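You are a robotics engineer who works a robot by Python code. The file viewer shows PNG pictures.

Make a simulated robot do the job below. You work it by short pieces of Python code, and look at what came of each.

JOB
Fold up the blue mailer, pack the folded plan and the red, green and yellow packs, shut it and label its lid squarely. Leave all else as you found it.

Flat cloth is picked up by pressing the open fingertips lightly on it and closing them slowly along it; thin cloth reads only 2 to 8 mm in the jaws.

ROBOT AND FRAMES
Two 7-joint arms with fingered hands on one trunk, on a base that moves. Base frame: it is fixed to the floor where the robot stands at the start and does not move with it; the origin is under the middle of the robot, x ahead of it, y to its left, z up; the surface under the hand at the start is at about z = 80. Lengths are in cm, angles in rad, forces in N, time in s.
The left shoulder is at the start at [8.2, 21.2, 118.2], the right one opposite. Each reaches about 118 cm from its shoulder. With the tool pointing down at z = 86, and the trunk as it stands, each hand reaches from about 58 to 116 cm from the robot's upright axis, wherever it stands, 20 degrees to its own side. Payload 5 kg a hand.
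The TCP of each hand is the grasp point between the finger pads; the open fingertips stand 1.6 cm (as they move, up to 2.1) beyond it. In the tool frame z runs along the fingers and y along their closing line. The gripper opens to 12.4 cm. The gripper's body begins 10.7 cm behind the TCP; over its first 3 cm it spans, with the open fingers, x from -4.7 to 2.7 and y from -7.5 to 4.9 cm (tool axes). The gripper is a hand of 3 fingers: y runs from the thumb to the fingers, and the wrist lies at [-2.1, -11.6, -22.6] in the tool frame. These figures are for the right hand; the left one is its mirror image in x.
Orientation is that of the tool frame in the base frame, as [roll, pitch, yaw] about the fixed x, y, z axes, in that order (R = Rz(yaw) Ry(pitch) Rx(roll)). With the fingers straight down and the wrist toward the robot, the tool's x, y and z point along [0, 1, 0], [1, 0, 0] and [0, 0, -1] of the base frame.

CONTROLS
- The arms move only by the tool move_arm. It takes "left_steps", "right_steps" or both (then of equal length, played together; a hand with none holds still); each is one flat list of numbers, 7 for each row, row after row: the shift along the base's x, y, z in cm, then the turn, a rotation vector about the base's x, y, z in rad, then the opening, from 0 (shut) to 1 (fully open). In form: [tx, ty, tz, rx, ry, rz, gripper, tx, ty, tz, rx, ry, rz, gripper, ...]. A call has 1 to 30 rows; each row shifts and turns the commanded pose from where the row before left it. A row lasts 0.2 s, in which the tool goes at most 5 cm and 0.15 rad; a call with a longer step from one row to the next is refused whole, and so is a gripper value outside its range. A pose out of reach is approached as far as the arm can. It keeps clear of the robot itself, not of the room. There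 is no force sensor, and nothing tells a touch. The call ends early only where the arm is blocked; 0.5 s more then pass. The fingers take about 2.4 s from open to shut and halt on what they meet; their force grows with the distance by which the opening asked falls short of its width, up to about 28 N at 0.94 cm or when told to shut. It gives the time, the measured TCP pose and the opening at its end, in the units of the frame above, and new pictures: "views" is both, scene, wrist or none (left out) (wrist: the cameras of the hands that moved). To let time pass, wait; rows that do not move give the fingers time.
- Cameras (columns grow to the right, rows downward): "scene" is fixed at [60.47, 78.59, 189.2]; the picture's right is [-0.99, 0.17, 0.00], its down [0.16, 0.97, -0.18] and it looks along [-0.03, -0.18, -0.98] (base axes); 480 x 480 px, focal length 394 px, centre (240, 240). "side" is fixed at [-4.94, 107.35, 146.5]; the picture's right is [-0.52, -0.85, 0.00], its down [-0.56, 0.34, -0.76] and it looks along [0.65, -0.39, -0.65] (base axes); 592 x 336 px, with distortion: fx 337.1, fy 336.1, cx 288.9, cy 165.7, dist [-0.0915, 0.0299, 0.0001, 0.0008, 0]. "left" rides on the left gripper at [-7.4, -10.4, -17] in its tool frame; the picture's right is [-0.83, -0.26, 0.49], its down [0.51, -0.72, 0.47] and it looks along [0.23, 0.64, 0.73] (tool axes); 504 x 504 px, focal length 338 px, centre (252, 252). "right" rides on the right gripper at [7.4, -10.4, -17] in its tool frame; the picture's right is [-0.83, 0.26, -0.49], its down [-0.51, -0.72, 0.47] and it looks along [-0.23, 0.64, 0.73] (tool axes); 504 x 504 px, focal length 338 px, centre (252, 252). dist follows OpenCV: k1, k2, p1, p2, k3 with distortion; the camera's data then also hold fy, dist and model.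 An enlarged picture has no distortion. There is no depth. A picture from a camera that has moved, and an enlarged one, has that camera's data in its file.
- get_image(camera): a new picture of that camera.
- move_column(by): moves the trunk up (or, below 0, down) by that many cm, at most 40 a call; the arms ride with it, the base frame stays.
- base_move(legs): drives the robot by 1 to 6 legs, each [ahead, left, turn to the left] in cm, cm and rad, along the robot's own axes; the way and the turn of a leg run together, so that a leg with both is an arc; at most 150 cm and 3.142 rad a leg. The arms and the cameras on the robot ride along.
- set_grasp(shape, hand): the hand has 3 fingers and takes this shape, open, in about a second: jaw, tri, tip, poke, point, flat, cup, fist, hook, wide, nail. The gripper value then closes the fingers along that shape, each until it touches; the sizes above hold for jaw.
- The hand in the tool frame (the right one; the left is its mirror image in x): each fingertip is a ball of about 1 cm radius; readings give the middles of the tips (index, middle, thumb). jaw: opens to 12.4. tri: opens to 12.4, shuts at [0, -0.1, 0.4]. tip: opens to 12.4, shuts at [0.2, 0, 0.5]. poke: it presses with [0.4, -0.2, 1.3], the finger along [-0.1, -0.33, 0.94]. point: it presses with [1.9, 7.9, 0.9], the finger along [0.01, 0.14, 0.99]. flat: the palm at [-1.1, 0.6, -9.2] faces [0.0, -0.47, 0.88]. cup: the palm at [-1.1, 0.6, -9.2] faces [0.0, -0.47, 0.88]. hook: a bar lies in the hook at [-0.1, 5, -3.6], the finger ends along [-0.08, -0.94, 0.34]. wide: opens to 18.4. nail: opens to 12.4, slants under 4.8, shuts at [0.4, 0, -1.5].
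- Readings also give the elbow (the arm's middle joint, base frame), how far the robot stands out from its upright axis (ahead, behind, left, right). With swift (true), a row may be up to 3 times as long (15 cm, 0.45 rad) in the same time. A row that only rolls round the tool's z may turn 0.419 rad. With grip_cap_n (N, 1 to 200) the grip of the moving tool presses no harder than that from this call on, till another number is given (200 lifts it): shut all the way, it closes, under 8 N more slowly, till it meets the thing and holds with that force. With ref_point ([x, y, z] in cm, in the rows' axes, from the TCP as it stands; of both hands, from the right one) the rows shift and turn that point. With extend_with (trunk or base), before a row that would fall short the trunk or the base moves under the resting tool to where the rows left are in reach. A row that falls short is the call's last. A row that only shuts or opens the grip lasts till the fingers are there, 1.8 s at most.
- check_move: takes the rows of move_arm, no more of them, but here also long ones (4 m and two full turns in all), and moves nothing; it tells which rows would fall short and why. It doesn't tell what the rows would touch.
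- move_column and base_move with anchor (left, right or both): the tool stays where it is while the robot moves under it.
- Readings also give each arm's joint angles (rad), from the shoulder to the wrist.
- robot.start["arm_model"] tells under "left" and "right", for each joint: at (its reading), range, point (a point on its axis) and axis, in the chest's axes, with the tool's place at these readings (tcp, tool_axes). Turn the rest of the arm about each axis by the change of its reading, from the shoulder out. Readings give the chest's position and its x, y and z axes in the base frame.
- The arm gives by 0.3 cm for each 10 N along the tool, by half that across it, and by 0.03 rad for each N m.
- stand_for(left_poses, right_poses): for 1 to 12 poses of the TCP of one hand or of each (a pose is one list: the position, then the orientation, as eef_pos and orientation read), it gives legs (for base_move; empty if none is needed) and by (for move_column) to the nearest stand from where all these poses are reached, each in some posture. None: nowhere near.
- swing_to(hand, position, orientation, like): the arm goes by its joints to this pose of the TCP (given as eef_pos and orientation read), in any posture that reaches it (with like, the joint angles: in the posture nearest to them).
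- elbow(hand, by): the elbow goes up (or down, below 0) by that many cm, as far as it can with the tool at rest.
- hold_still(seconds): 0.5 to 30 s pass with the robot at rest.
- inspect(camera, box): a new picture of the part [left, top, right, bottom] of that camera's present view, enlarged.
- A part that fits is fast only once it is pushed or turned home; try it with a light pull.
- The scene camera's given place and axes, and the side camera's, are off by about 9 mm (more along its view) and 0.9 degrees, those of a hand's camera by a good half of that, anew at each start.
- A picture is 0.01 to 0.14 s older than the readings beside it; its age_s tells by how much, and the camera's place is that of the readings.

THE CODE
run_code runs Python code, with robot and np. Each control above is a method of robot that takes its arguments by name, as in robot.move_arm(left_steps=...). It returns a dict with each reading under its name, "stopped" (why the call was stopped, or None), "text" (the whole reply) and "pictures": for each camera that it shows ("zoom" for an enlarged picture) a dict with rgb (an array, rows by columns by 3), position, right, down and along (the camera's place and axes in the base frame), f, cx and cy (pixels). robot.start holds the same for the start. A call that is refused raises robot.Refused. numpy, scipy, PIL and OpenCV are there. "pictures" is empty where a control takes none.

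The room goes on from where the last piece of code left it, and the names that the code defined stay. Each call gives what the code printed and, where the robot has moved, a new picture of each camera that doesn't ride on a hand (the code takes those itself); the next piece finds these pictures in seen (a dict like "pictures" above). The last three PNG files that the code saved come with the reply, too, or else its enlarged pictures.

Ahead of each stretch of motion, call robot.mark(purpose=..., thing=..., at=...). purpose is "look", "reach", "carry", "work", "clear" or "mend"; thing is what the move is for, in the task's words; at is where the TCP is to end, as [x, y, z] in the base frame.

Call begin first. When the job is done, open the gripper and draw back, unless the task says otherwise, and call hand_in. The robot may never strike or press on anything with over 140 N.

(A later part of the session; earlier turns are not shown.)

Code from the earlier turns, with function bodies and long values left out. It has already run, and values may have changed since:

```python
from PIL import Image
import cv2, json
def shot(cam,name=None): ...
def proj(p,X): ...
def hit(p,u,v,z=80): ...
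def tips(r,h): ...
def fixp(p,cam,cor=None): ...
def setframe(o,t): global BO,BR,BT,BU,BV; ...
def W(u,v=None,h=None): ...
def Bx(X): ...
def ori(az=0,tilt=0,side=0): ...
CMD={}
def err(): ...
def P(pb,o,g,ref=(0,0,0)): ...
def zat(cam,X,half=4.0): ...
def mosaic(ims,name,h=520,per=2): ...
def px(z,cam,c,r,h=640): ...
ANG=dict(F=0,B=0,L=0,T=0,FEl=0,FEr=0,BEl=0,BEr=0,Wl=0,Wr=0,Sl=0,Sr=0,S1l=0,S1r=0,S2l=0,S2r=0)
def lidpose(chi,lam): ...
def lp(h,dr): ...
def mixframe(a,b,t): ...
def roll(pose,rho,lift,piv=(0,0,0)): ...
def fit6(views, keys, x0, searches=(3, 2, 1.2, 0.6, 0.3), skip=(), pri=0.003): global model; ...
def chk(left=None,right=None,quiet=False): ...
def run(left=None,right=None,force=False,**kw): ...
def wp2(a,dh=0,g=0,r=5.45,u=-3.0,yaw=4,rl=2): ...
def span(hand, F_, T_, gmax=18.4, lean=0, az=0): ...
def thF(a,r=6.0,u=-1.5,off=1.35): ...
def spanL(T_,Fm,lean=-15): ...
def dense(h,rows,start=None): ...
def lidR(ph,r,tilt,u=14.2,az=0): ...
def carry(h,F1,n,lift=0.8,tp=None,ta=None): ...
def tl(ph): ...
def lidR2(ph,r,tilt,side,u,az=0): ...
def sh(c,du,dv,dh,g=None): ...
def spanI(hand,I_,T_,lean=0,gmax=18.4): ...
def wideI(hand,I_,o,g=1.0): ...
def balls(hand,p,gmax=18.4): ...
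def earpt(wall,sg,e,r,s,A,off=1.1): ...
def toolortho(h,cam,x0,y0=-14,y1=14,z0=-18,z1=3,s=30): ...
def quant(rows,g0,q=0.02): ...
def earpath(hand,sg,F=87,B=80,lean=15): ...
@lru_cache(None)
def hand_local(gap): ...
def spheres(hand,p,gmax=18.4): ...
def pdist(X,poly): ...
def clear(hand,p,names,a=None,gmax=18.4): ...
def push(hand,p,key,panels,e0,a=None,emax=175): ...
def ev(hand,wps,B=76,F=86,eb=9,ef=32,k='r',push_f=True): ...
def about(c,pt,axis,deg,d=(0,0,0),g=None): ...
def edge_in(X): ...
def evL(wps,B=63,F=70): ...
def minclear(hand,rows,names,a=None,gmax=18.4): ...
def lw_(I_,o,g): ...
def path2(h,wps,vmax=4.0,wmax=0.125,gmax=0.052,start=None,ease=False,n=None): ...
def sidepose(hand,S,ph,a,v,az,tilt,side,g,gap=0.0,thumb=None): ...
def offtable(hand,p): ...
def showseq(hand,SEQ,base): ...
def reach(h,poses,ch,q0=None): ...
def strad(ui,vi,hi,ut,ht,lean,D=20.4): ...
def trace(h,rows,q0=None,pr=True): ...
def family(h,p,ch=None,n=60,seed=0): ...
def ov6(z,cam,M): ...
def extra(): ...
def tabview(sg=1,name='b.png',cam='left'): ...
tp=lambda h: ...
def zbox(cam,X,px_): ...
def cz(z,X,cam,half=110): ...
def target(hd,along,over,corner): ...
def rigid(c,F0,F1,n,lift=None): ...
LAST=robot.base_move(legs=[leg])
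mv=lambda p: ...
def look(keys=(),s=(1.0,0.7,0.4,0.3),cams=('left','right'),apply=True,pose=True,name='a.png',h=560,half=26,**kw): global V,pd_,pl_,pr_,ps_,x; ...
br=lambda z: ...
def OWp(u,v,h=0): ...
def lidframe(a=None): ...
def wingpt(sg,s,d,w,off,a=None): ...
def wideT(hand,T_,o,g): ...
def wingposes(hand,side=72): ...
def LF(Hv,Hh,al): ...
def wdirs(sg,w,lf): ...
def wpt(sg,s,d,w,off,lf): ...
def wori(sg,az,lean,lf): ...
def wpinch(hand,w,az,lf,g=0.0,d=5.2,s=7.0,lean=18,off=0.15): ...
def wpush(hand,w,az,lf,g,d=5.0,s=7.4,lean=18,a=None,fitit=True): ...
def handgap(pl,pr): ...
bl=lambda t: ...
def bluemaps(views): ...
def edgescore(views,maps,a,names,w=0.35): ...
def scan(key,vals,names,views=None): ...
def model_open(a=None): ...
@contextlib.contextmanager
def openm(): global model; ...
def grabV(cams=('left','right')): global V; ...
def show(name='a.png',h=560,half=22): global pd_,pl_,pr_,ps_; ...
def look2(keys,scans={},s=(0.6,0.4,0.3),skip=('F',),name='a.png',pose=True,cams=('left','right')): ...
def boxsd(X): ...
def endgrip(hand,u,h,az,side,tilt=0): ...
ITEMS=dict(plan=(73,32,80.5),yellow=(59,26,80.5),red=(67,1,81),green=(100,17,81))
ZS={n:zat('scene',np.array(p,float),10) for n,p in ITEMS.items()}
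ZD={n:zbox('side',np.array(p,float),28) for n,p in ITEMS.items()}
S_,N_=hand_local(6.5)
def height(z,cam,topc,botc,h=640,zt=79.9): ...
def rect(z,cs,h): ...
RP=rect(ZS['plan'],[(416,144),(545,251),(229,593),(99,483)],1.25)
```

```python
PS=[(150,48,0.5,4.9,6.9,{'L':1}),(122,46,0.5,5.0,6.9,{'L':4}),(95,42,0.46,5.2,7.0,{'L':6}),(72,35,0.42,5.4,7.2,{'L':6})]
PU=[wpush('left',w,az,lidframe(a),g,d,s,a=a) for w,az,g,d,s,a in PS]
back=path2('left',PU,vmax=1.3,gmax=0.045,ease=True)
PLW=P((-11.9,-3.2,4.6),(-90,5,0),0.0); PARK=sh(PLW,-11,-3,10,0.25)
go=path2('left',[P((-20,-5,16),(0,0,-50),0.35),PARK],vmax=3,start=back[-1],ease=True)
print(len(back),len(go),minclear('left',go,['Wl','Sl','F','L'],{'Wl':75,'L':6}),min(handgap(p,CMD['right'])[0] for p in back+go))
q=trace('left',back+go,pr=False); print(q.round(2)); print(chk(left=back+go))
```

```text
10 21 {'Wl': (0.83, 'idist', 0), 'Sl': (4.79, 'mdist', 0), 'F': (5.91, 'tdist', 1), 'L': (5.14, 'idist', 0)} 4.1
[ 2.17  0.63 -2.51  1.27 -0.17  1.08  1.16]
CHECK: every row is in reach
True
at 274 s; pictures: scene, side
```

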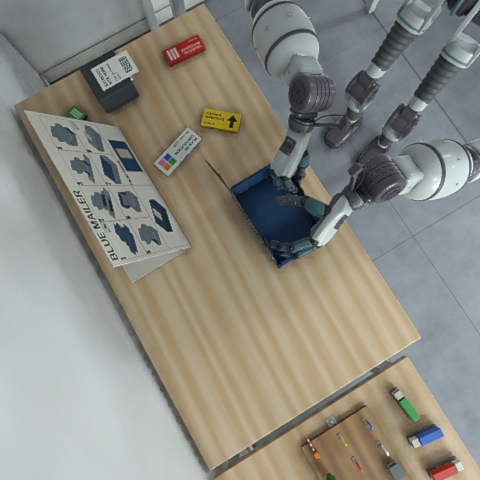

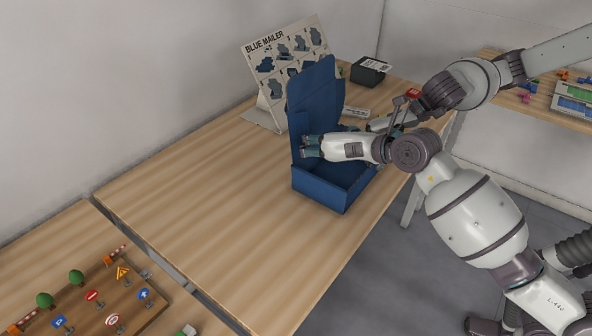

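```python
print(LAST['left_joint angles'],LAST['right_joint angles'])
trace('left',back[::3]+go)
```

```text
[0.607, 0.332, -0.428, 1.895, 0.161, -0.897, 1.695] [0.916, 0.627, -0.998, 2.005, 0.353, -1.215, 1.319]
[ 0.59  0.34 -0.43  1.9   0.16 -0.84  1.69] 0.001 [-18. -61.   9.]
[ 0.51  0.44 -0.41  1.93  0.23 -0.64  1.65] 0.0 [-21. -66.  10.]
[ 0.53  0.58 -0.45  1.88  0.4  -0.46  1.6 ] 0.001 [-27. -67.  13.]
[ 0.69  0.79 -0.66  1.79  0.71 -0.27  1.52] 0.0 [-35. -65.  20.]
[ 0.8   0.88 -0.8   1.77  0.83 -0.21  1.46] 0.001 [-38. -65.  24.]
[ 1.16  1.03 -1.27  1.74  1.14 -0.04  1.3 ] 0.001 [-43. -62.  35.]
[ 1.75  1.03 -2.01  1.7   1.09  0.2   1.53] 0.001 [-45. -57.  47.]
[ 1.98  0.97 -2.31  1.65  0.89  0.32  1.77] 0.0 [-44. -54.  52.]
[ 2.11  0.91 -2.49  1.61  0.75  0.42  1.9 ] 0.001 [-43. -51.  56.]
[ 2.17  0.85 -2.57  1.55  0.6   0.5   2.02] 0.0 [-42. -50.  58.]
[ 2.17  0.84 -2.56  1.51  0.48  0.57  2.05] 0.0 [-42. -49.  58.]
[ 2.16  0.82 -2.56  1.47  0.43  0.64  2.  ] 0.0 [-41. -48.  58.]
[ 2.15  0.8  -2.55  1.43  0.38  0.7   1.94] 0.0 [-41. -48.  58.]
[ 2.15  0.79 -2.55  1.39  0.33  0.77  1.88] 0.0 [-40. -47.  58.]
[ 2.14  0.77 -2.54  1.35  0.28  0.83  1.82] 0.0 [-40. -46.  58.]
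[ 2.14  0.75 -2.53  1.32  0.23  0.88  1.76] 0.0 [-39. -45.  58.]
[ 2.13  0.73 -2.53  1.3   0.19  0.93  1.69] 0.0 [-39. -45.  58.]
[ 2.13  0.72 -2.52  1.27  0.14  0.97  1.62] 0.0 [-39. -44.  58.]
[ 2.13  0.7  -2.52  1.26  0.09  1.01  1.55] 0.0 [-38. -43.  58.]
[ 2.14  0.69 -2.51  1.25  0.05  1.04  1.48] 0.0 [-38. -43.  59.]
[ 2.14  0.67 -2.51  1.24 -0.    1.06  1.41] 0.0 [-37. -42.  59.]
[ 2.15  0.66 -2.51  1.24 -0.05  1.07  1.34] 0.0 [-37. -42.  59.]
[ 2.16  0.65 -2.51  1.25 -0.1   1.08  1.27] 0.0 [-36. -42.  60.]
[ 2.17  0.64 -2.51  1.26 -0.16  1.08  1.2 ] 0.0 [-36. -41.  60.]
[ 2.17  0.63 -2.51  1.27 -0.18  1.08  1.17] 0.001 [-36. -41.  60.]
at 274 s; pictures: none, as the robot has not moved
```

```python
PS=[(150,48,0.5,4.9,6.9,{'L':1},18),(122,47,0.5,5.0,6.9,{'L':4},22),(95,46,0.46,5.2,7.0,{'L':6},28),(72,45,0.42,5.4,7.2,{'L':6},35)]
PU=[wpush('left',w,az,lidframe(a),g,d,s,lean=le,a=a) for w,az,g,d,s,a,le in PS]
back=path2('left',PU,vmax=1.3,gmax=0.045,ease=True)
for mid in([(25,0,-30)],[(20,-10,-25)],[(25,0,-30),(-30,0,-15)]):
    go=path2('left',[P((-19-2*i,-4-i,16),m,0.35) for i,m in enumerate(mid)]+[PARK],vmax=3,start=back[-1],ease=True)
    print(mid,len(go),minclear('left',go,['Wl','Sl','F','L','T'],{'Wl':75,'L':6}),min(handgap(p,CMD['right'])[0] for p in back+go))
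    q=np.array(LAST['left_joint angles']); Q=[]
    for p in back+go: q=trace('left',[p],q,False); Q.append(q)
    Q=np.array(Q); print(Q[::4].round(2),Q[-1].round(2),Q[:,5].max())
```

```text
[(25, 0, -30)] 22 {'Wl': (1.08, 'idist', 0), 'Sl': (5.44, 'mdist', 0), 'F': (6.33, 'tdist', 1), 'L': (5.3, 'idist', 0), 'T': (9.28, 'imid', 0)} 4.0
[[ 0.59  0.34 -0.43  1.9   0.16 -0.84  1.69]
 [ 0.52  0.47 -0.42  1.95  0.23 -0.69  1.64]
 [ 0.62  0.6  -0.46  1.94  0.34 -0.81  1.57]
 [ 0.8   0.83 -0.59  1.91  0.68 -0.89  1.28]
 [ 0.97  0.94 -0.72  1.81  1.09 -0.87  0.68]
 [ 1.04  0.93 -0.74  1.65  1.56 -0.91 -0.12]
 [ 1.12  0.85 -0.74  1.48  1.77 -1.18 -0.72]
 [ 1.22  0.76 -0.79  1.33  1.81 -1.47 -1.18]] [ 1.28  0.71 -0.84  1.27  1.78 -1.61 -1.43] -0.6935235934720124
[(20, -10, -25)] 23 {'Wl': (0.86, 'idist', 0), 'Sl': (5.19, 'mdist', 0), 'F': (6.5, 'tdist', 1), 'L': (5.04, 'idist', 0), 'T': (9.17, 'imid', 0)} 4.0
[[ 0.59  0.34 -0.43  1.9   0.16 -0.84  1.69]
 [ 0.52  0.47 -0.42  1.95  0.23 -0.69  1.64]
 [ 0.62  0.6  -0.46  1.94  0.34 -0.81  1.57]
 [ 0.82  0.8  -0.6   1.89  0.73 -0.93  1.28]
 [ 1.06  0.86 -0.74  1.75  1.08 -1.15  0.79]
 [ 1.08  0.87 -0.74  1.64  1.4  -1.09  0.12]
 [ 1.13  0.82 -0.72  1.49  1.64 -1.23 -0.51]
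 [ 1.2   0.75 -0.74  1.36  1.74 -1.45 -1.03]
 [ 1.26  0.69 -0.79  1.27  1.75 -1.64 -1.43]] [ 1.26  0.69 -0.79  1.27  1.75 -1.64 -1.43] -0.6935235934720124
[(25, 0, -30), (-30, 0, -15)] 22 {'Wl': (1.17, 'idist', 0), 'Sl': (5.51, 'mdist', 0), 'F': (6.32, 'tdist', 1), 'L': (5.41, 'idist', 0), 'T': (9.36, 'imid', 0)} 4.0
[[ 0.59  0.34 -0.43  1.9   0.16 -0.84  1.69]
 [ 0.52  0.47 -0.42  1.95  0.23 -0.69  1.64]
 [ 0.62  0.6  -0.46  1.94  0.34 -0.81  1.57]
 [ 0.8   0.83 -0.59  1.91  0.69 -0.88  1.28]
 [ 1.    0.92 -0.74  1.8   1.1  -0.93  0.68]
 [ 1.13  0.88 -0.8   1.63  1.45 -1.06 -0.01]
 [ 1.2   0.81 -0.81  1.48  1.65 -1.26 -0.6 ]
 [ 1.25  0.75 -0.82  1.34  1.76 -1.48 -1.13]] [ 1.28  0.71 -0.84  1.27  1.78 -1.61 -1.43] -0.6935235934720124
at 274 s; pictures: none, as the robot has not moved
```

```python
print(minclear('left',back,['Sl','F','L','T'],{'L':3}))
robot.mark(purpose='clear',thing='left lid wing of the blue mailer',at=[float(v) for v in PARK[0]])
run(left=quant(back,CMD['left'][2])); err(); print(LAST['time_s'])
look2(['L','Wl','B'],{'L':(-20,30,['T','Wr']),'Wl':(50,150,['Wl'])})
```

```text
{'Sl': (3.59, 'mdist', 6), 'F': (6.06, 'tdist', 6), 'L': (0.5, 'idist', 0), 'T': (6.64, 'iprox', 0)}
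l meas-cmd B [-0.157 -0.095  0.224] rot [-0.417 -0.457 -0.049]
r meas-cmd B [-0.315  0.258  0.424] rot [ 0.196  0.218 -0.151]
276.4
L 2.0 [-1.  5.] 200 29
Wl 86.0 [86. 86.] 82 30
fit n 645 med 0.109 d [-0.061  0.149  0.292] {'L': (5.4, 0.3), 'Wl': (92.6, 0.2), 'B': (83.3, 0.2)} sd [0.011 0.014 0.068]
at 276 s; pictures: scene, side, a.png
```

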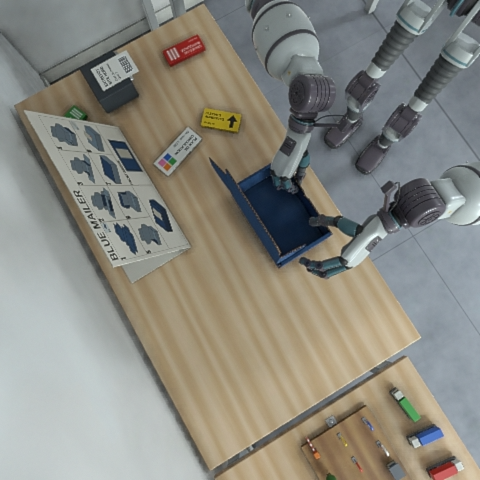

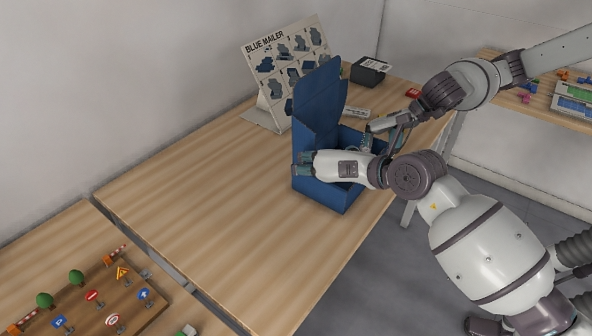

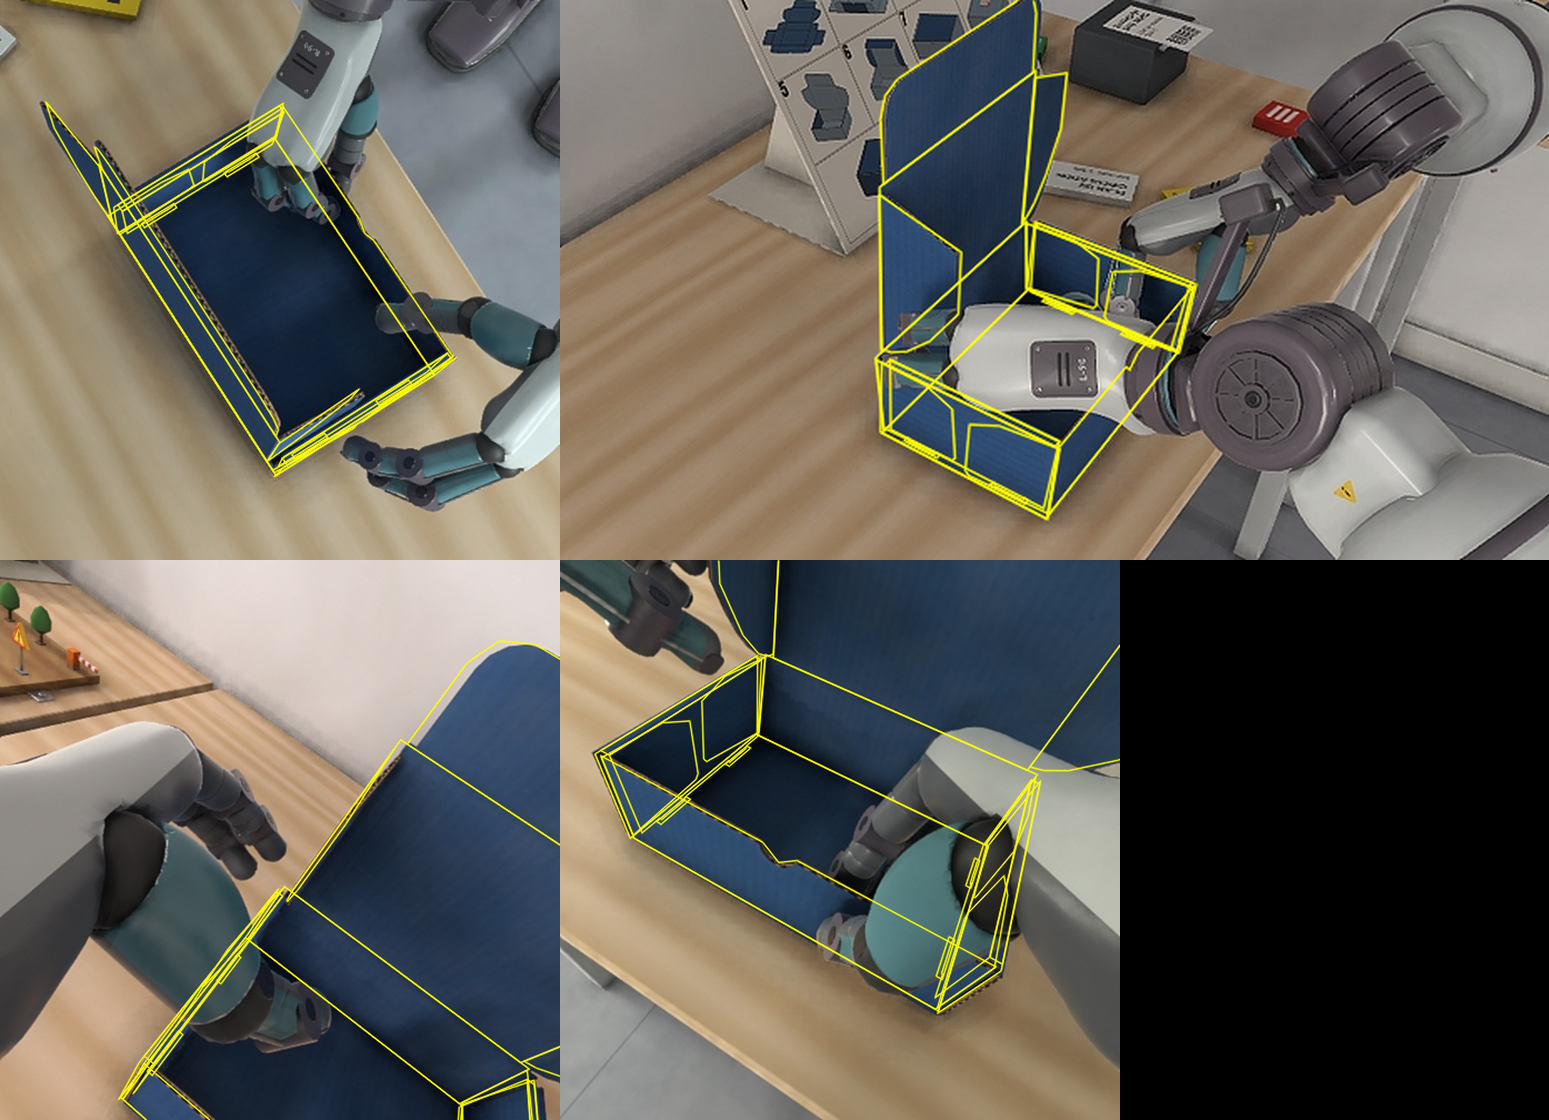

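```python
def itemframe(X):
    c=X.mean(0); e=np.linalg.norm(X-np.roll(X,-1,0),axis=1); i=0 if e[0]>e[1] else 1
    d=(X[i+1]-X[i])+(X[(i+2)%4]-X[(i+3)%4]); return c[:2],np.degrees(np.arctan2(d[1],d[0]))
def pick(c,hd_long,z,g,tilt=0,side=0,dx=0.0):
    az=(hd_long+90-np.degrees(BT)+45)%180-45
    R=ori(az,tilt,side); return (np.array([c[0],c[1],z])+dx*R[:,0],R,g)
cP,hP=itemframe(RP); print(cP,hP,Bx(np.array([*cP,80])))
GP=0.43
HP=pick(cP,hP,79.9+7,GP,dx=0.35)
r_=CMD['right']
rel=[sh(r_,-0.2,0.2,0.6),sh(r_,-0.2,0.2,0.6,0.16)]
rw=[sh(r_,0,0.1,6.5,0.2),P((18,-8,15),(35,0,10),0.33),sh(HP,-2,-3,4.5),HP]
rr=path2('right',rw,vmax=3.6,start=rel[-1],ease=True); print(len(rr),minclear('right',rr,['F','Sr','S1r','Wr','L','table']))
go=path2('left',[P((-19,-4,16),(25,0,-30),0.35),PARK],vmax=3,ease=True)
q=np.array(LAST['right_joint angles']); Q=[]
for p in rr: q=trace('right',[p],q,False); Q.append(q)
print(np.array(Q)[::4].round(2),Q[-1].round(2)); print(chk(left=go,right=rel+rr))
```

```text
[73.156 33.697] 39.16411072118952 [31.94  14.193  0.1  ]
19 {'F': (1.22, 'idist', 0), 'Sr': (4.23, 'mdist', 3), 'S1r': (4.01, 'mdist', 3), 'Wr': (1.82, 'mprox', 13), 'L': (7.59, 'mprox', 11), 'table': (5.58, 'tdist', 18)}
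[[ 0.94  0.63 -0.99  2.03  0.39 -1.25  1.31]
 [ 1.04  0.89 -0.95  2.18  0.72 -1.19  0.98]
 [ 1.14  1.02 -0.99  2.01  1.18 -0.96  0.24]
 [ 1.23  0.96 -0.99  1.67  1.64 -1.08 -0.63]
 [ 1.33  0.81 -1.    1.26  1.79 -1.39 -1.3 ]] [ 1.32  0.75 -1.01  1.1   1.78 -1.39 -1.43]
CHECK: every row is in reach
True
at 276 s; pictures: scene, side
```

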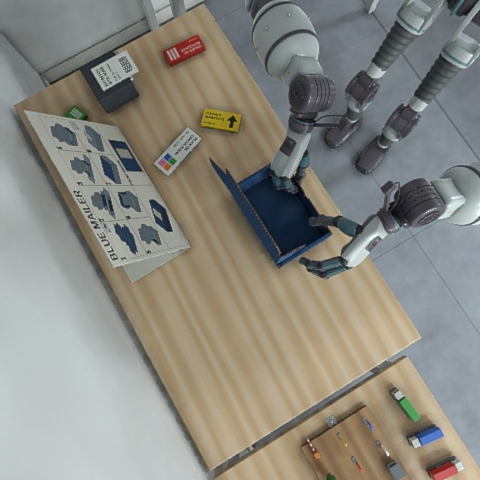

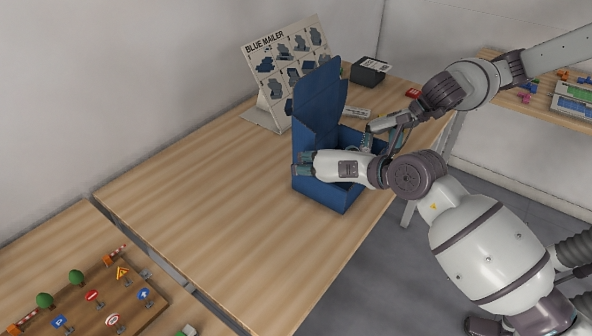

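```python
rw=[sh(r_,0,0.1,6.5,0.2),P((20,-9,15),(35,0,10),0.33),sh(HP,-0.5,-6,5),HP]
rr=path2('right',rw,vmax=3.6,start=rel[-1],ease=True); print(len(rr),minclear('right',rr,['F','Sr','Wr','L']))
robot.mark(purpose='clear',thing='front wall of the blue mailer',at=[float(v) for v in rr[3][0]])
run(right=rel,left=None)
robot.mark(purpose='reach',thing='folded plan',at=[float(v) for v in pick(cP,hP,81.45,GP)[0]])
run(left=quant(go,CMD['left'][2]),right=quant(rr,0.16)); err(); print(LAST['time_s'],LAST['right_finger_gap'])
ANG.update(F=85)
look2(['L','Wl','B','F'],{'L':(-20,30,['T','Wr'])},skip=(),cams=('left',))
zr=zat('right',np.array([*cP,80.5]),10); q=fixp(zr,'right'); im=np.ascontiguousarray(zr['rgb'].copy())
RP2=rect(ZS['plan'],[(416,144),(545,251),(229,593),(99,483)],0.9)
cv2.polylines(im,[((proj(q,RP2)-0.5)*16).round().astype(np.int32)],True,(255,0,0),1,cv2.LINE_AA,4); Image.fromarray(im).save('b.png')
```

```text
20 {'F': (1.22, 'idist', 0), 'Sr': (4.1, 'mdist', 3), 'Wr': (5.3, 'mprox', 15), 'L': (9.74, 'mprox', 0)}
l meas-cmd B [-0.13  -0.002 -0.01 ] rot [0.057 0.268 0.67 ]
r meas-cmd B [-0.278 -0.247 -0.22 ] rot [ 0.203 -0.273  0.003]
284.2 7.61
L 6.0 [5. 7.] 208 18
fit n 561 med 0.06 d [-0.023  0.004  0.063] {'L': (6.1, 0.2), 'Wl': (94.2, 0.9), 'B': (83.0, 0.2), 'F': (91.1, 0.2)} sd [0.015 0.01  0.051]
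[[69.2, 26.8, 80.8], [65.8, 31.0, 80.8], [77.2, 40.3, 80.8], [80.7, 36.1, 80.8]] [ 5.48 14.72  5.5  14.74]
at 284 s; pictures: scene, side, a.png, b.png
```

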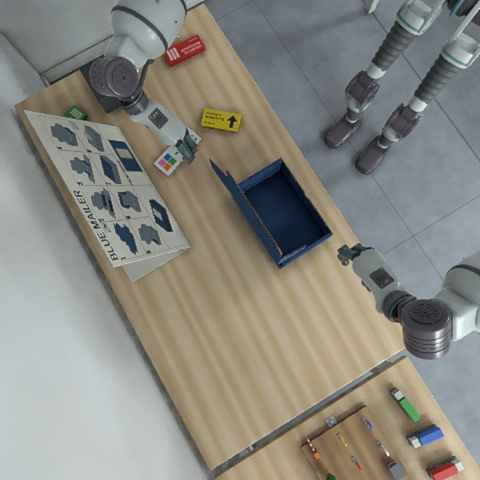

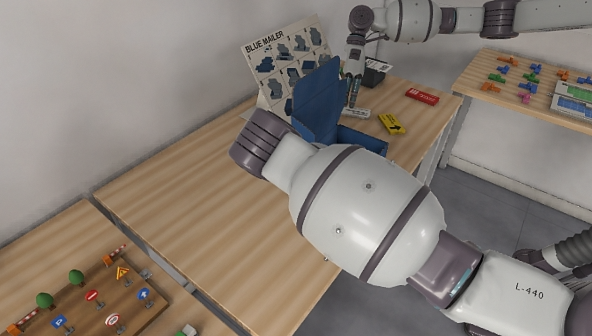

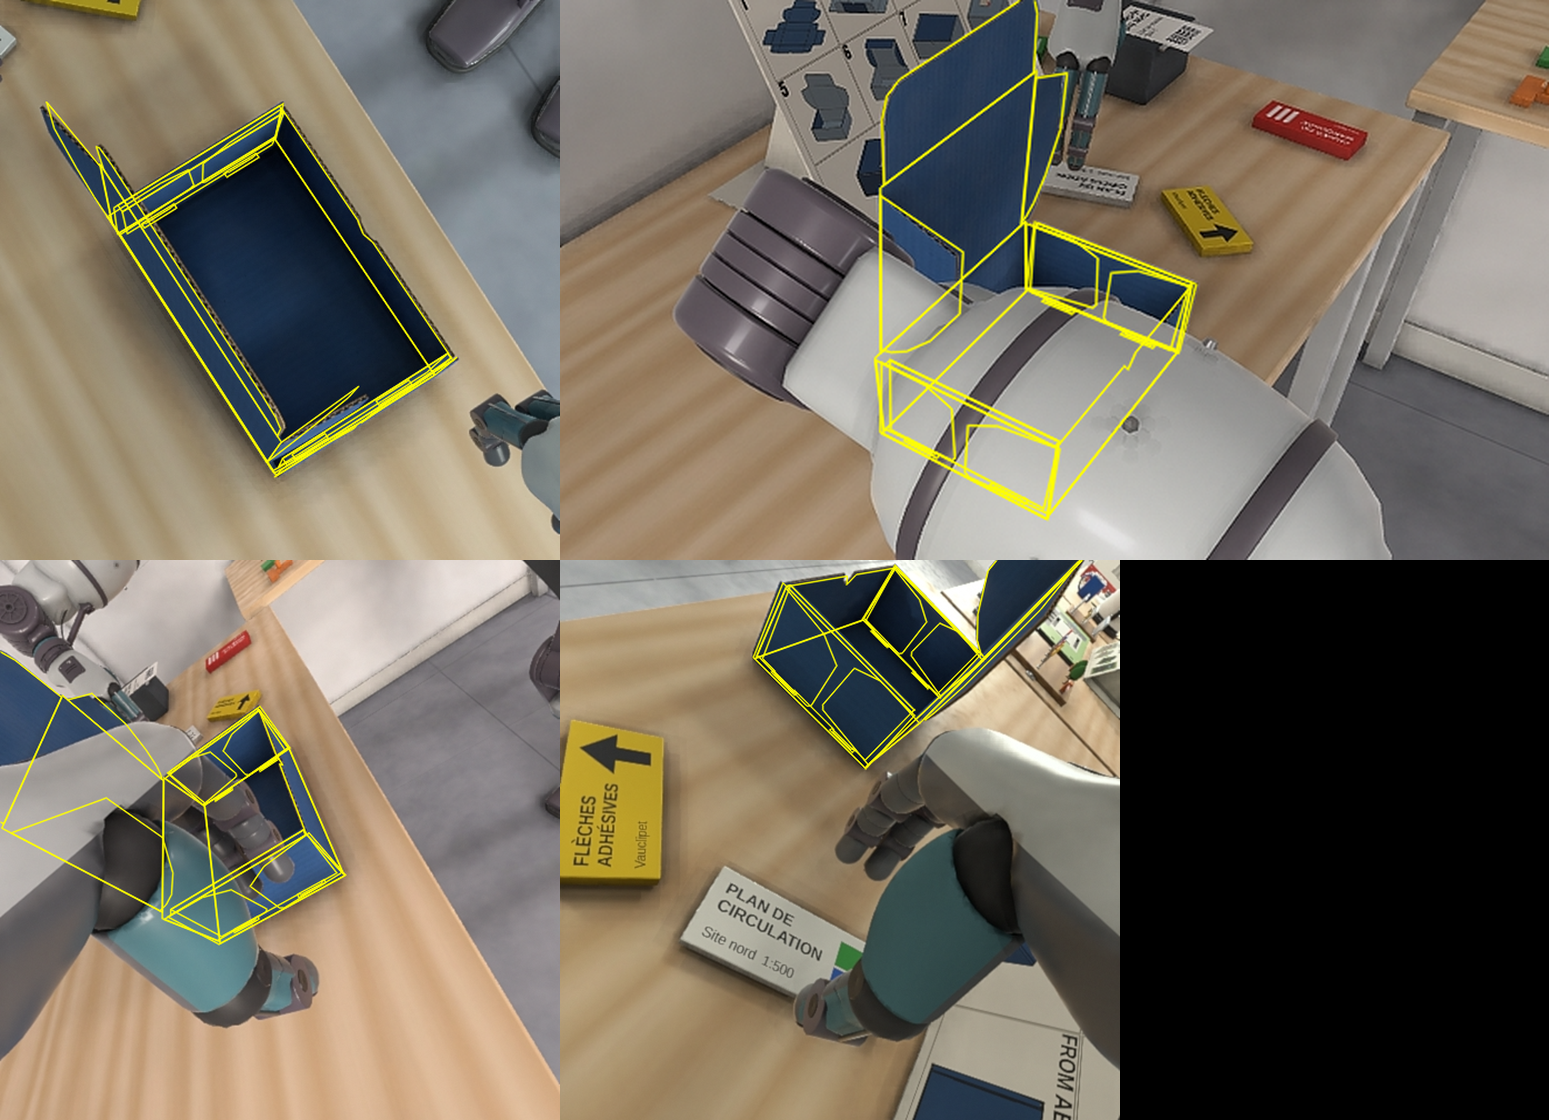

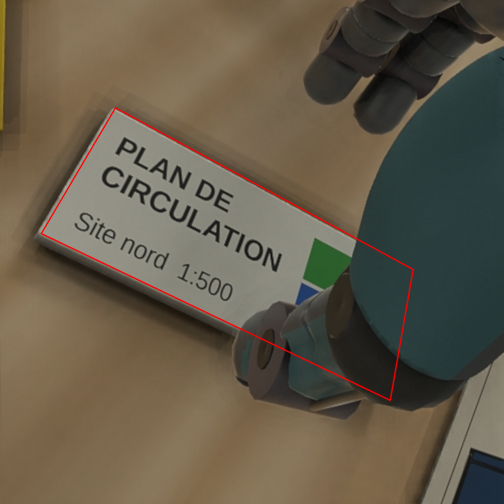

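```python
cP,hP=itemframe(RP2)
G=pick(cP,hP,81.45,GP,dx=0.35)
rows=path2('right',[G],vmax=2.2,ease=True); run(right=rows); err(); print(LAST['right_eef_pos'],tips(LAST,'right').round(2))
zr=zat('right',np.array([*cP,80.5]),8); zd=zbox('side',np.array([*cP,81]),25)
mosaic([zr['rgb'],zd['rgb']],'a.png',600,2)
```

```text
l meas-cmd B [-0.068 -0.168 -0.04 ] rot [0.057 0.268 0.67 ]
r meas-cmd B [-0.297  0.021  0.07 ] rot [0.1   0.066 0.175]
[72.83, 33.61, 81.52] [[69.17 36.93 80.98]
 [70.89 38.28 81.13]
 [76.01 29.74 81.1 ]]
at 285 s; pictures: scene, side, a.png
```

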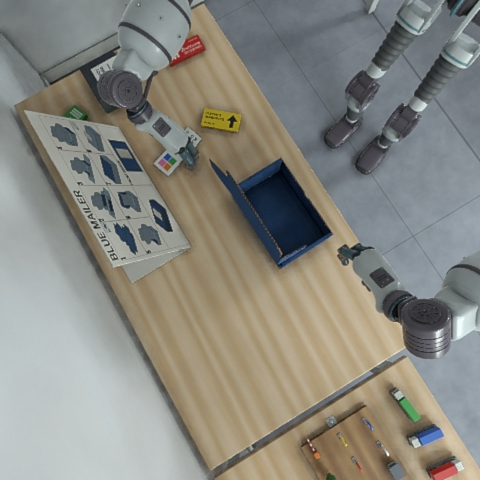

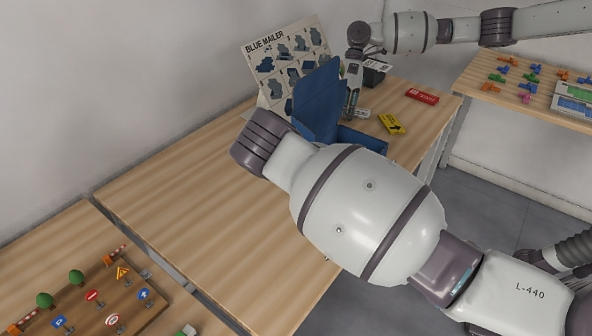

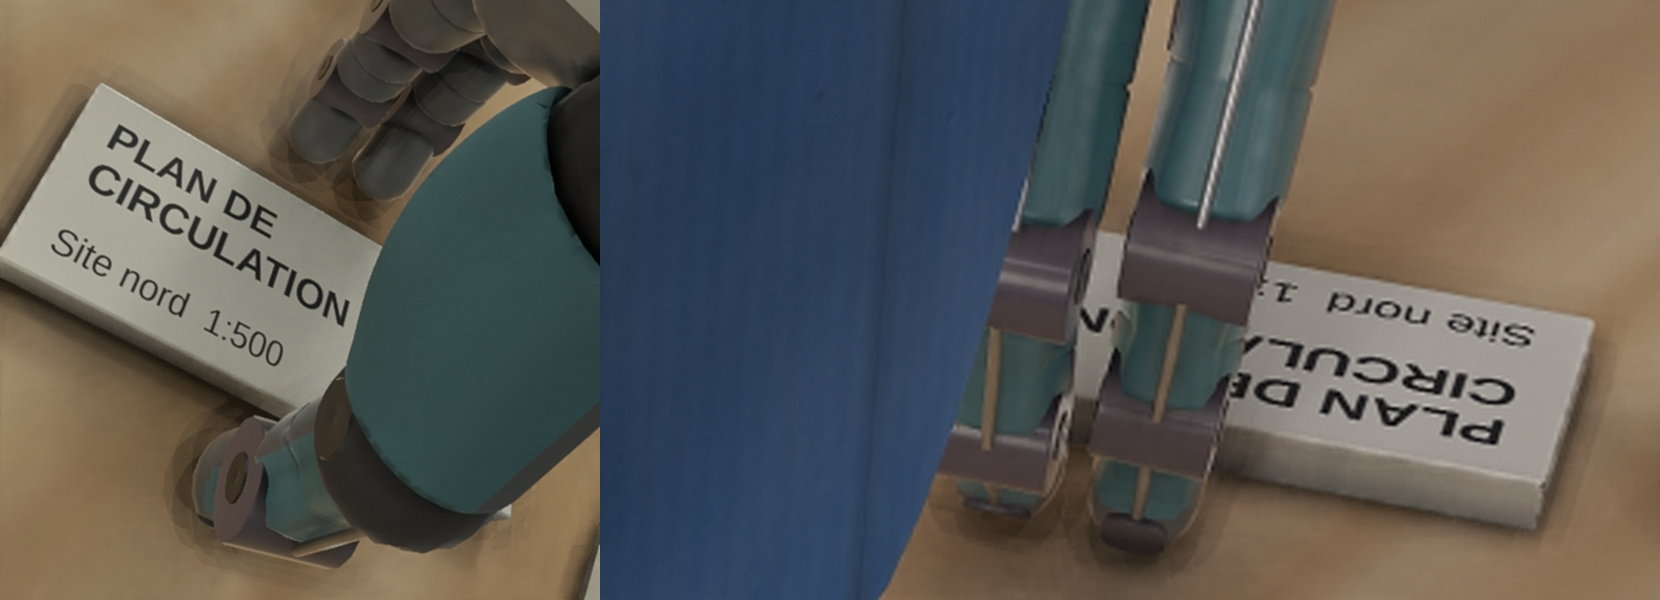

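```python
G=sh(G,0,0,-0.2)
run(right=[G,sh(G,0,0,0,0.0)],grip_cap_n=12); err(); print(LAST['right_finger_gap'],LAST['right_fingertips'])
robot.mark(purpose='carry',thing='folded plan',at=[float(v) for v in W(0,-0.8,1.6)])
c=CMD['right']
run(right=[sh(c,0,0,0.8),sh(c,0,0,2.0),sh(c,0,-0.3,4.0)]); err(); print(LAST['right_finger_gap'],LAST['right_fingertips'])
zr=zat('right',np.array([*cP,84.5]),8); zd=zbox('side',np.array([*cP,83]),28); zs=zat('scene',np.array([*cP,84.5]),10)
mosaic([zr['rgb'],zd['rgb'],zs['rgb']],'a.png',500,3)
```

```text
l meas-cmd B [-0.23  -0.166  0.03 ] rot [0.057 0.268 0.67 ]
r meas-cmd B [-0.356 -0.096  0.37 ] rot [0.176 0.209 0.175]
7.15 [[0.86, 4.44, 0.51], [-1.49, 4.32, 0.41], [0.1, -4.83, 0.38]]
l meas-cmd B [-0.168  0.089  0.06 ] rot [0.057 0.268 0.67 ]
r meas-cmd B [-0.269 -0.005 -0.13 ] rot [ 0.153 -0.109 -0.112]
4.01 [[0.78, 2.83, 0.45], [-1.52, 2.64, 0.42], [-0.05, -3.22, 0.4]]
at 288 s; pictures: scene, side, a.png
```

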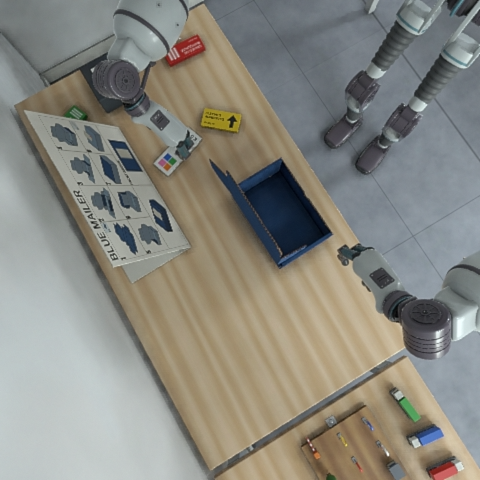

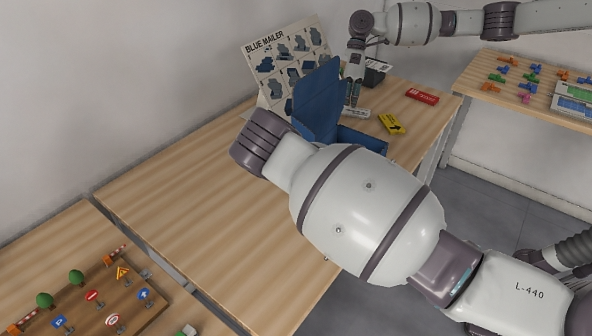

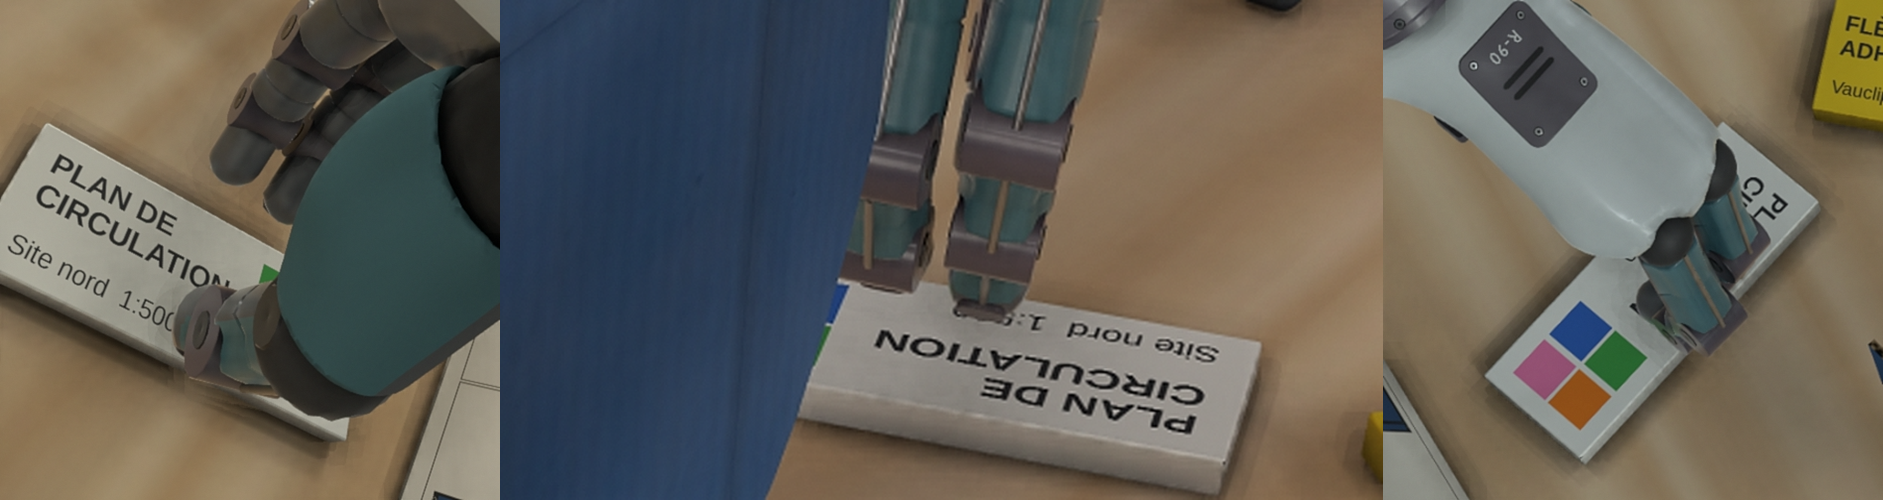

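```python
G=pick(cP,hP,81.56,0.40,dx=0.35); G=sh(G,0.3,0,0)
robot.mark(purpose='mend',thing='folded plan',at=[float(v) for v in G[0]])
c=CMD['right']
run(right=[sh(c,0,0,0,0.40)])
print(LAST['right_finger_gap'])
rows=path2('right',[G],vmax=2.0,ease=True); run(right=rows); err()
run(right=[sh(G,0,0,0,0.0)],grip_cap_n=15); err(); print(LAST['right_finger_gap'],LAST['right_fingertips'])
zr=zat('right',np.array([*cP,80.5]),8); zd=zbox('side',np.array([*cP,81]),25)
mosaic([zr['rgb'],zd['rgb']],'a.png',600,2)
```

```text
7.19
l meas-cmd B [-0.176  0.071  0.08 ] rot [0.057 0.268 0.67 ]
r meas-cmd B [-0.306 -0.034  0.   ] rot [-0.026  0.087  0.117]
l meas-cmd B [-0.208  0.019 -0.03 ] rot [0.057 0.268 0.67 ]
r meas-cmd B [-0.295 -0.06   0.02 ] rot [0.174 0.017 0.003]
5.69 [[0.77, 3.89, 0.49], [-1.46, 3.59, 0.51], [-0.05, -3.77, 0.43]]
at 292 s; pictures: scene, side, a.png
```

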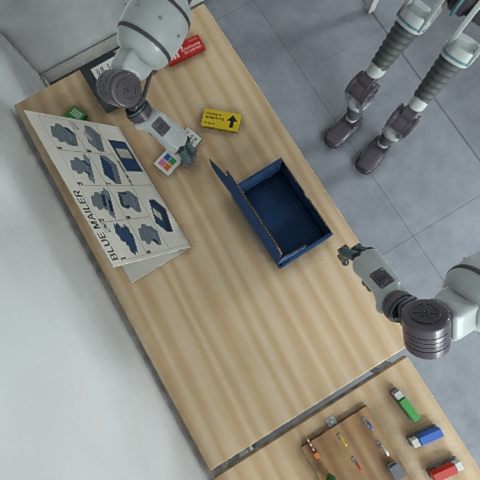

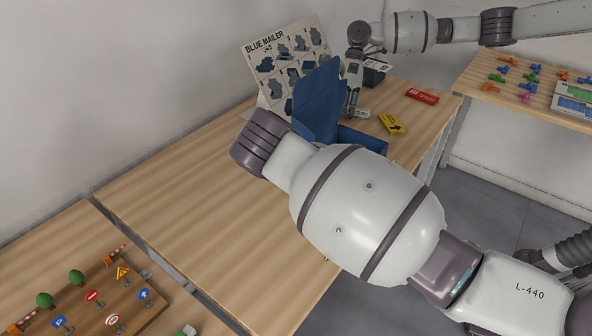

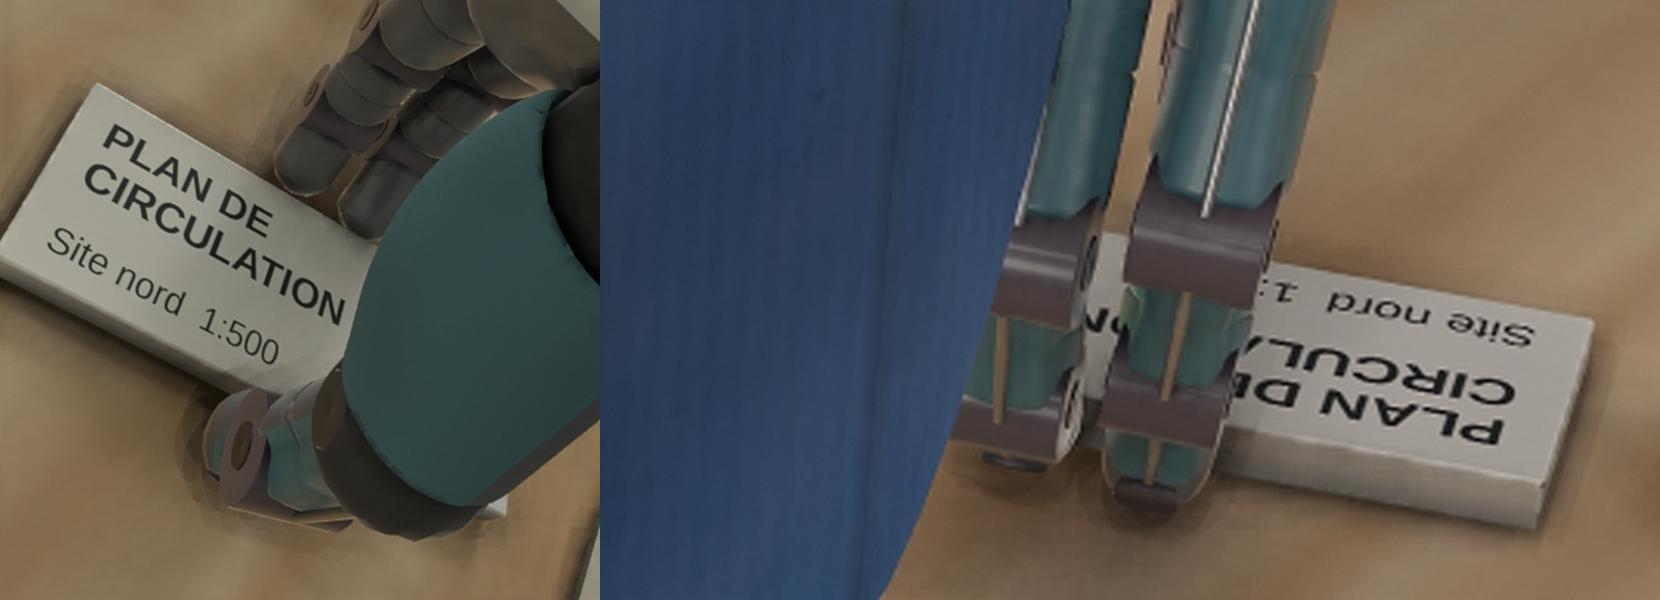

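```python
robot.mark(purpose='carry',thing='folded plan',at=[float(v) for v in W(0,-0.8,1.8)])
c=CMD['right']
run(right=[sh(c,0,0,0.2),sh(c,0,0,0.7),sh(c,0,0,1.6),sh(c,0,-0.3,3.0)]); err(); print(LAST['right_finger_gap'],LAST['right_fingertips'])
zr=zat('right',np.array([*cP,83.5]),8); zd=zbox('side',np.array([*cP,83]),28); zs=zat('scene',np.array([*cP,83.5]),10)
mosaic([zr['rgb'],zd['rgb'],zs['rgb']],'a.png',500,3)
```

```text
l meas-cmd B [-0.184 -0.002 -0.05 ] rot [0.057 0.268 0.67 ]
r meas-cmd B [-0.233 -0.11  -0.19 ] rot [ 0.186 -0.219  0.003]
3.06 [[0.8, 2.53, 0.54], [-1.46, 2.6, 0.48], [0.0, -2.61, 0.33]]
at 294 s; pictures: scene, side, a.png
```

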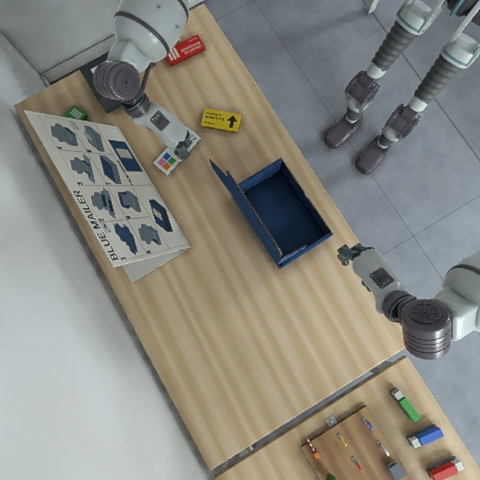

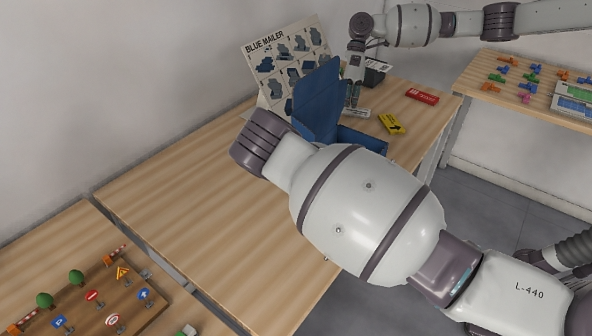

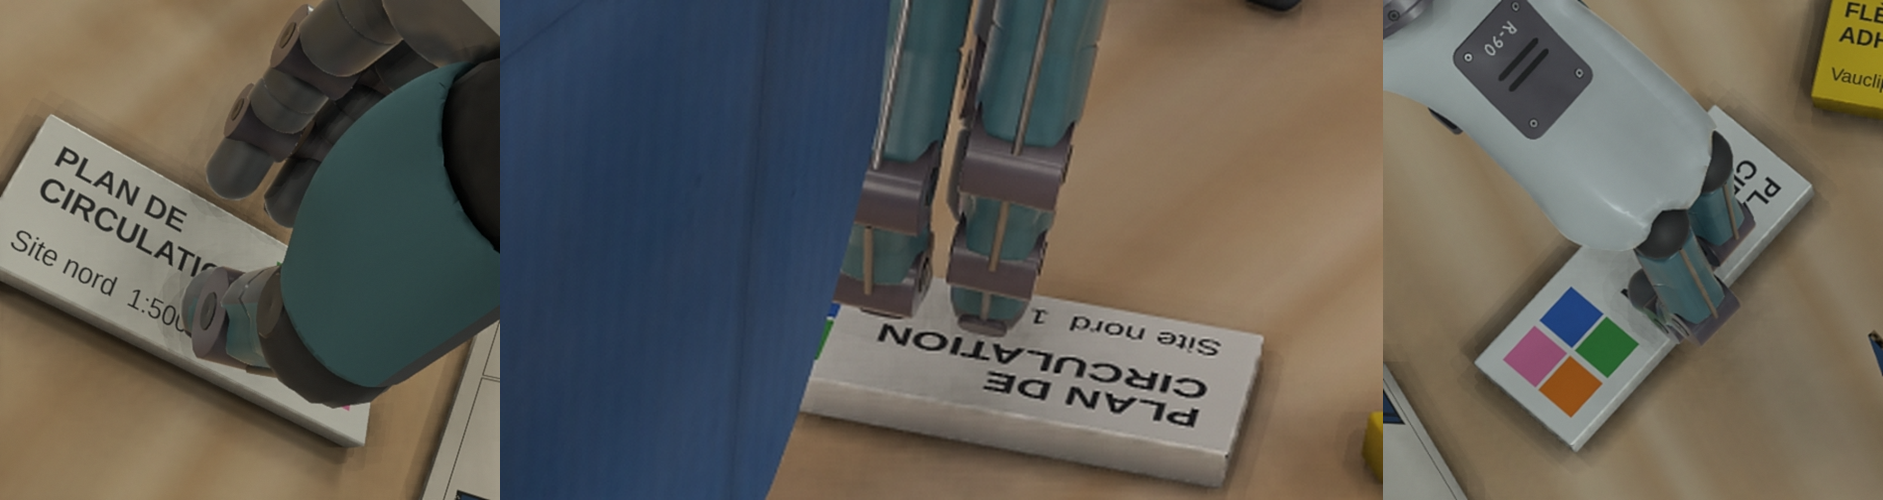

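```python
def pickL(c,hd_long,z,g,tilt=0,side=0,dx=0.35):
    az=(hd_long-np.degrees(BT)+90)%180-90
    R=ori(az,tilt,side); return (np.array([c[0],c[1],z])+dx*R[:,0],R,g)
c=CMD['right']; sync_g=0.0
HL=pickL(cP,hP,83.6,0.89)
rows=path2('right',[sh(pickL(cP,hP,85.5,0.6)[:1]+(ori(55),0.6),0,0,0),HL],vmax=2.5,gmax=0.055,ease=True); print(len(rows))
q=np.array(LAST['right_joint angles'])
for p in rows: q=trace('right',[p],q,False)
print(q.round(2), minclear('right',rows,['Wr','table']), Bx(HL[0]).round(1), balls('right',HL).round(1))
robot.mark(purpose='mend',thing='folded plan',at=[float(v) for v in pickL(cP,hP,80.7,0.85)[0]])
run(right=rows,grip_cap_n=200); err(); print(LAST['right_finger_gap'],LAST['right_fingertips'])
zs=zat('scene',np.array([*cP,80.5]),12); zr=shot('right'); ims=[]
for z,cm in((zs,'scene'),(zr,'right')):
    im=np.ascontiguousarray(z['rgb'].copy()); cv2.polylines(im,[((proj(fixp(z,cm),RP2)-0.5)*16).round().astype(np.int32)],True,(255,0,0),1,cv2.LINE_AA,4); ims.append(im)
mosaic(ims,'a.png',700,2)
```

```text
18
[ 1.11  0.91 -1.01  1.63  0.7  -0.98  0.73] {'Wr': (9.13, 'iprox', 6), 'table': (3.31, 'tdist', 0)} [31.8 14.   3.7] [[28.3 22.6  4.5]
 [30.7 23.3  4.5]
 [34.5  5.2  4.5]]
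l meas-cmd B [-0.204  0.028 -0.01 ] rot [0.057 0.268 0.67 ]
r meas-cmd B [-0.164 -0.056 -0.13 ] rot [ 0.203  0.24  -0.306]
7.6 [[0.84, 4.79, 0.57], [-1.6, 4.78, 0.53], [-0.01, -4.95, 0.38]]
at 299 s; pictures: scene, side, a.png
```

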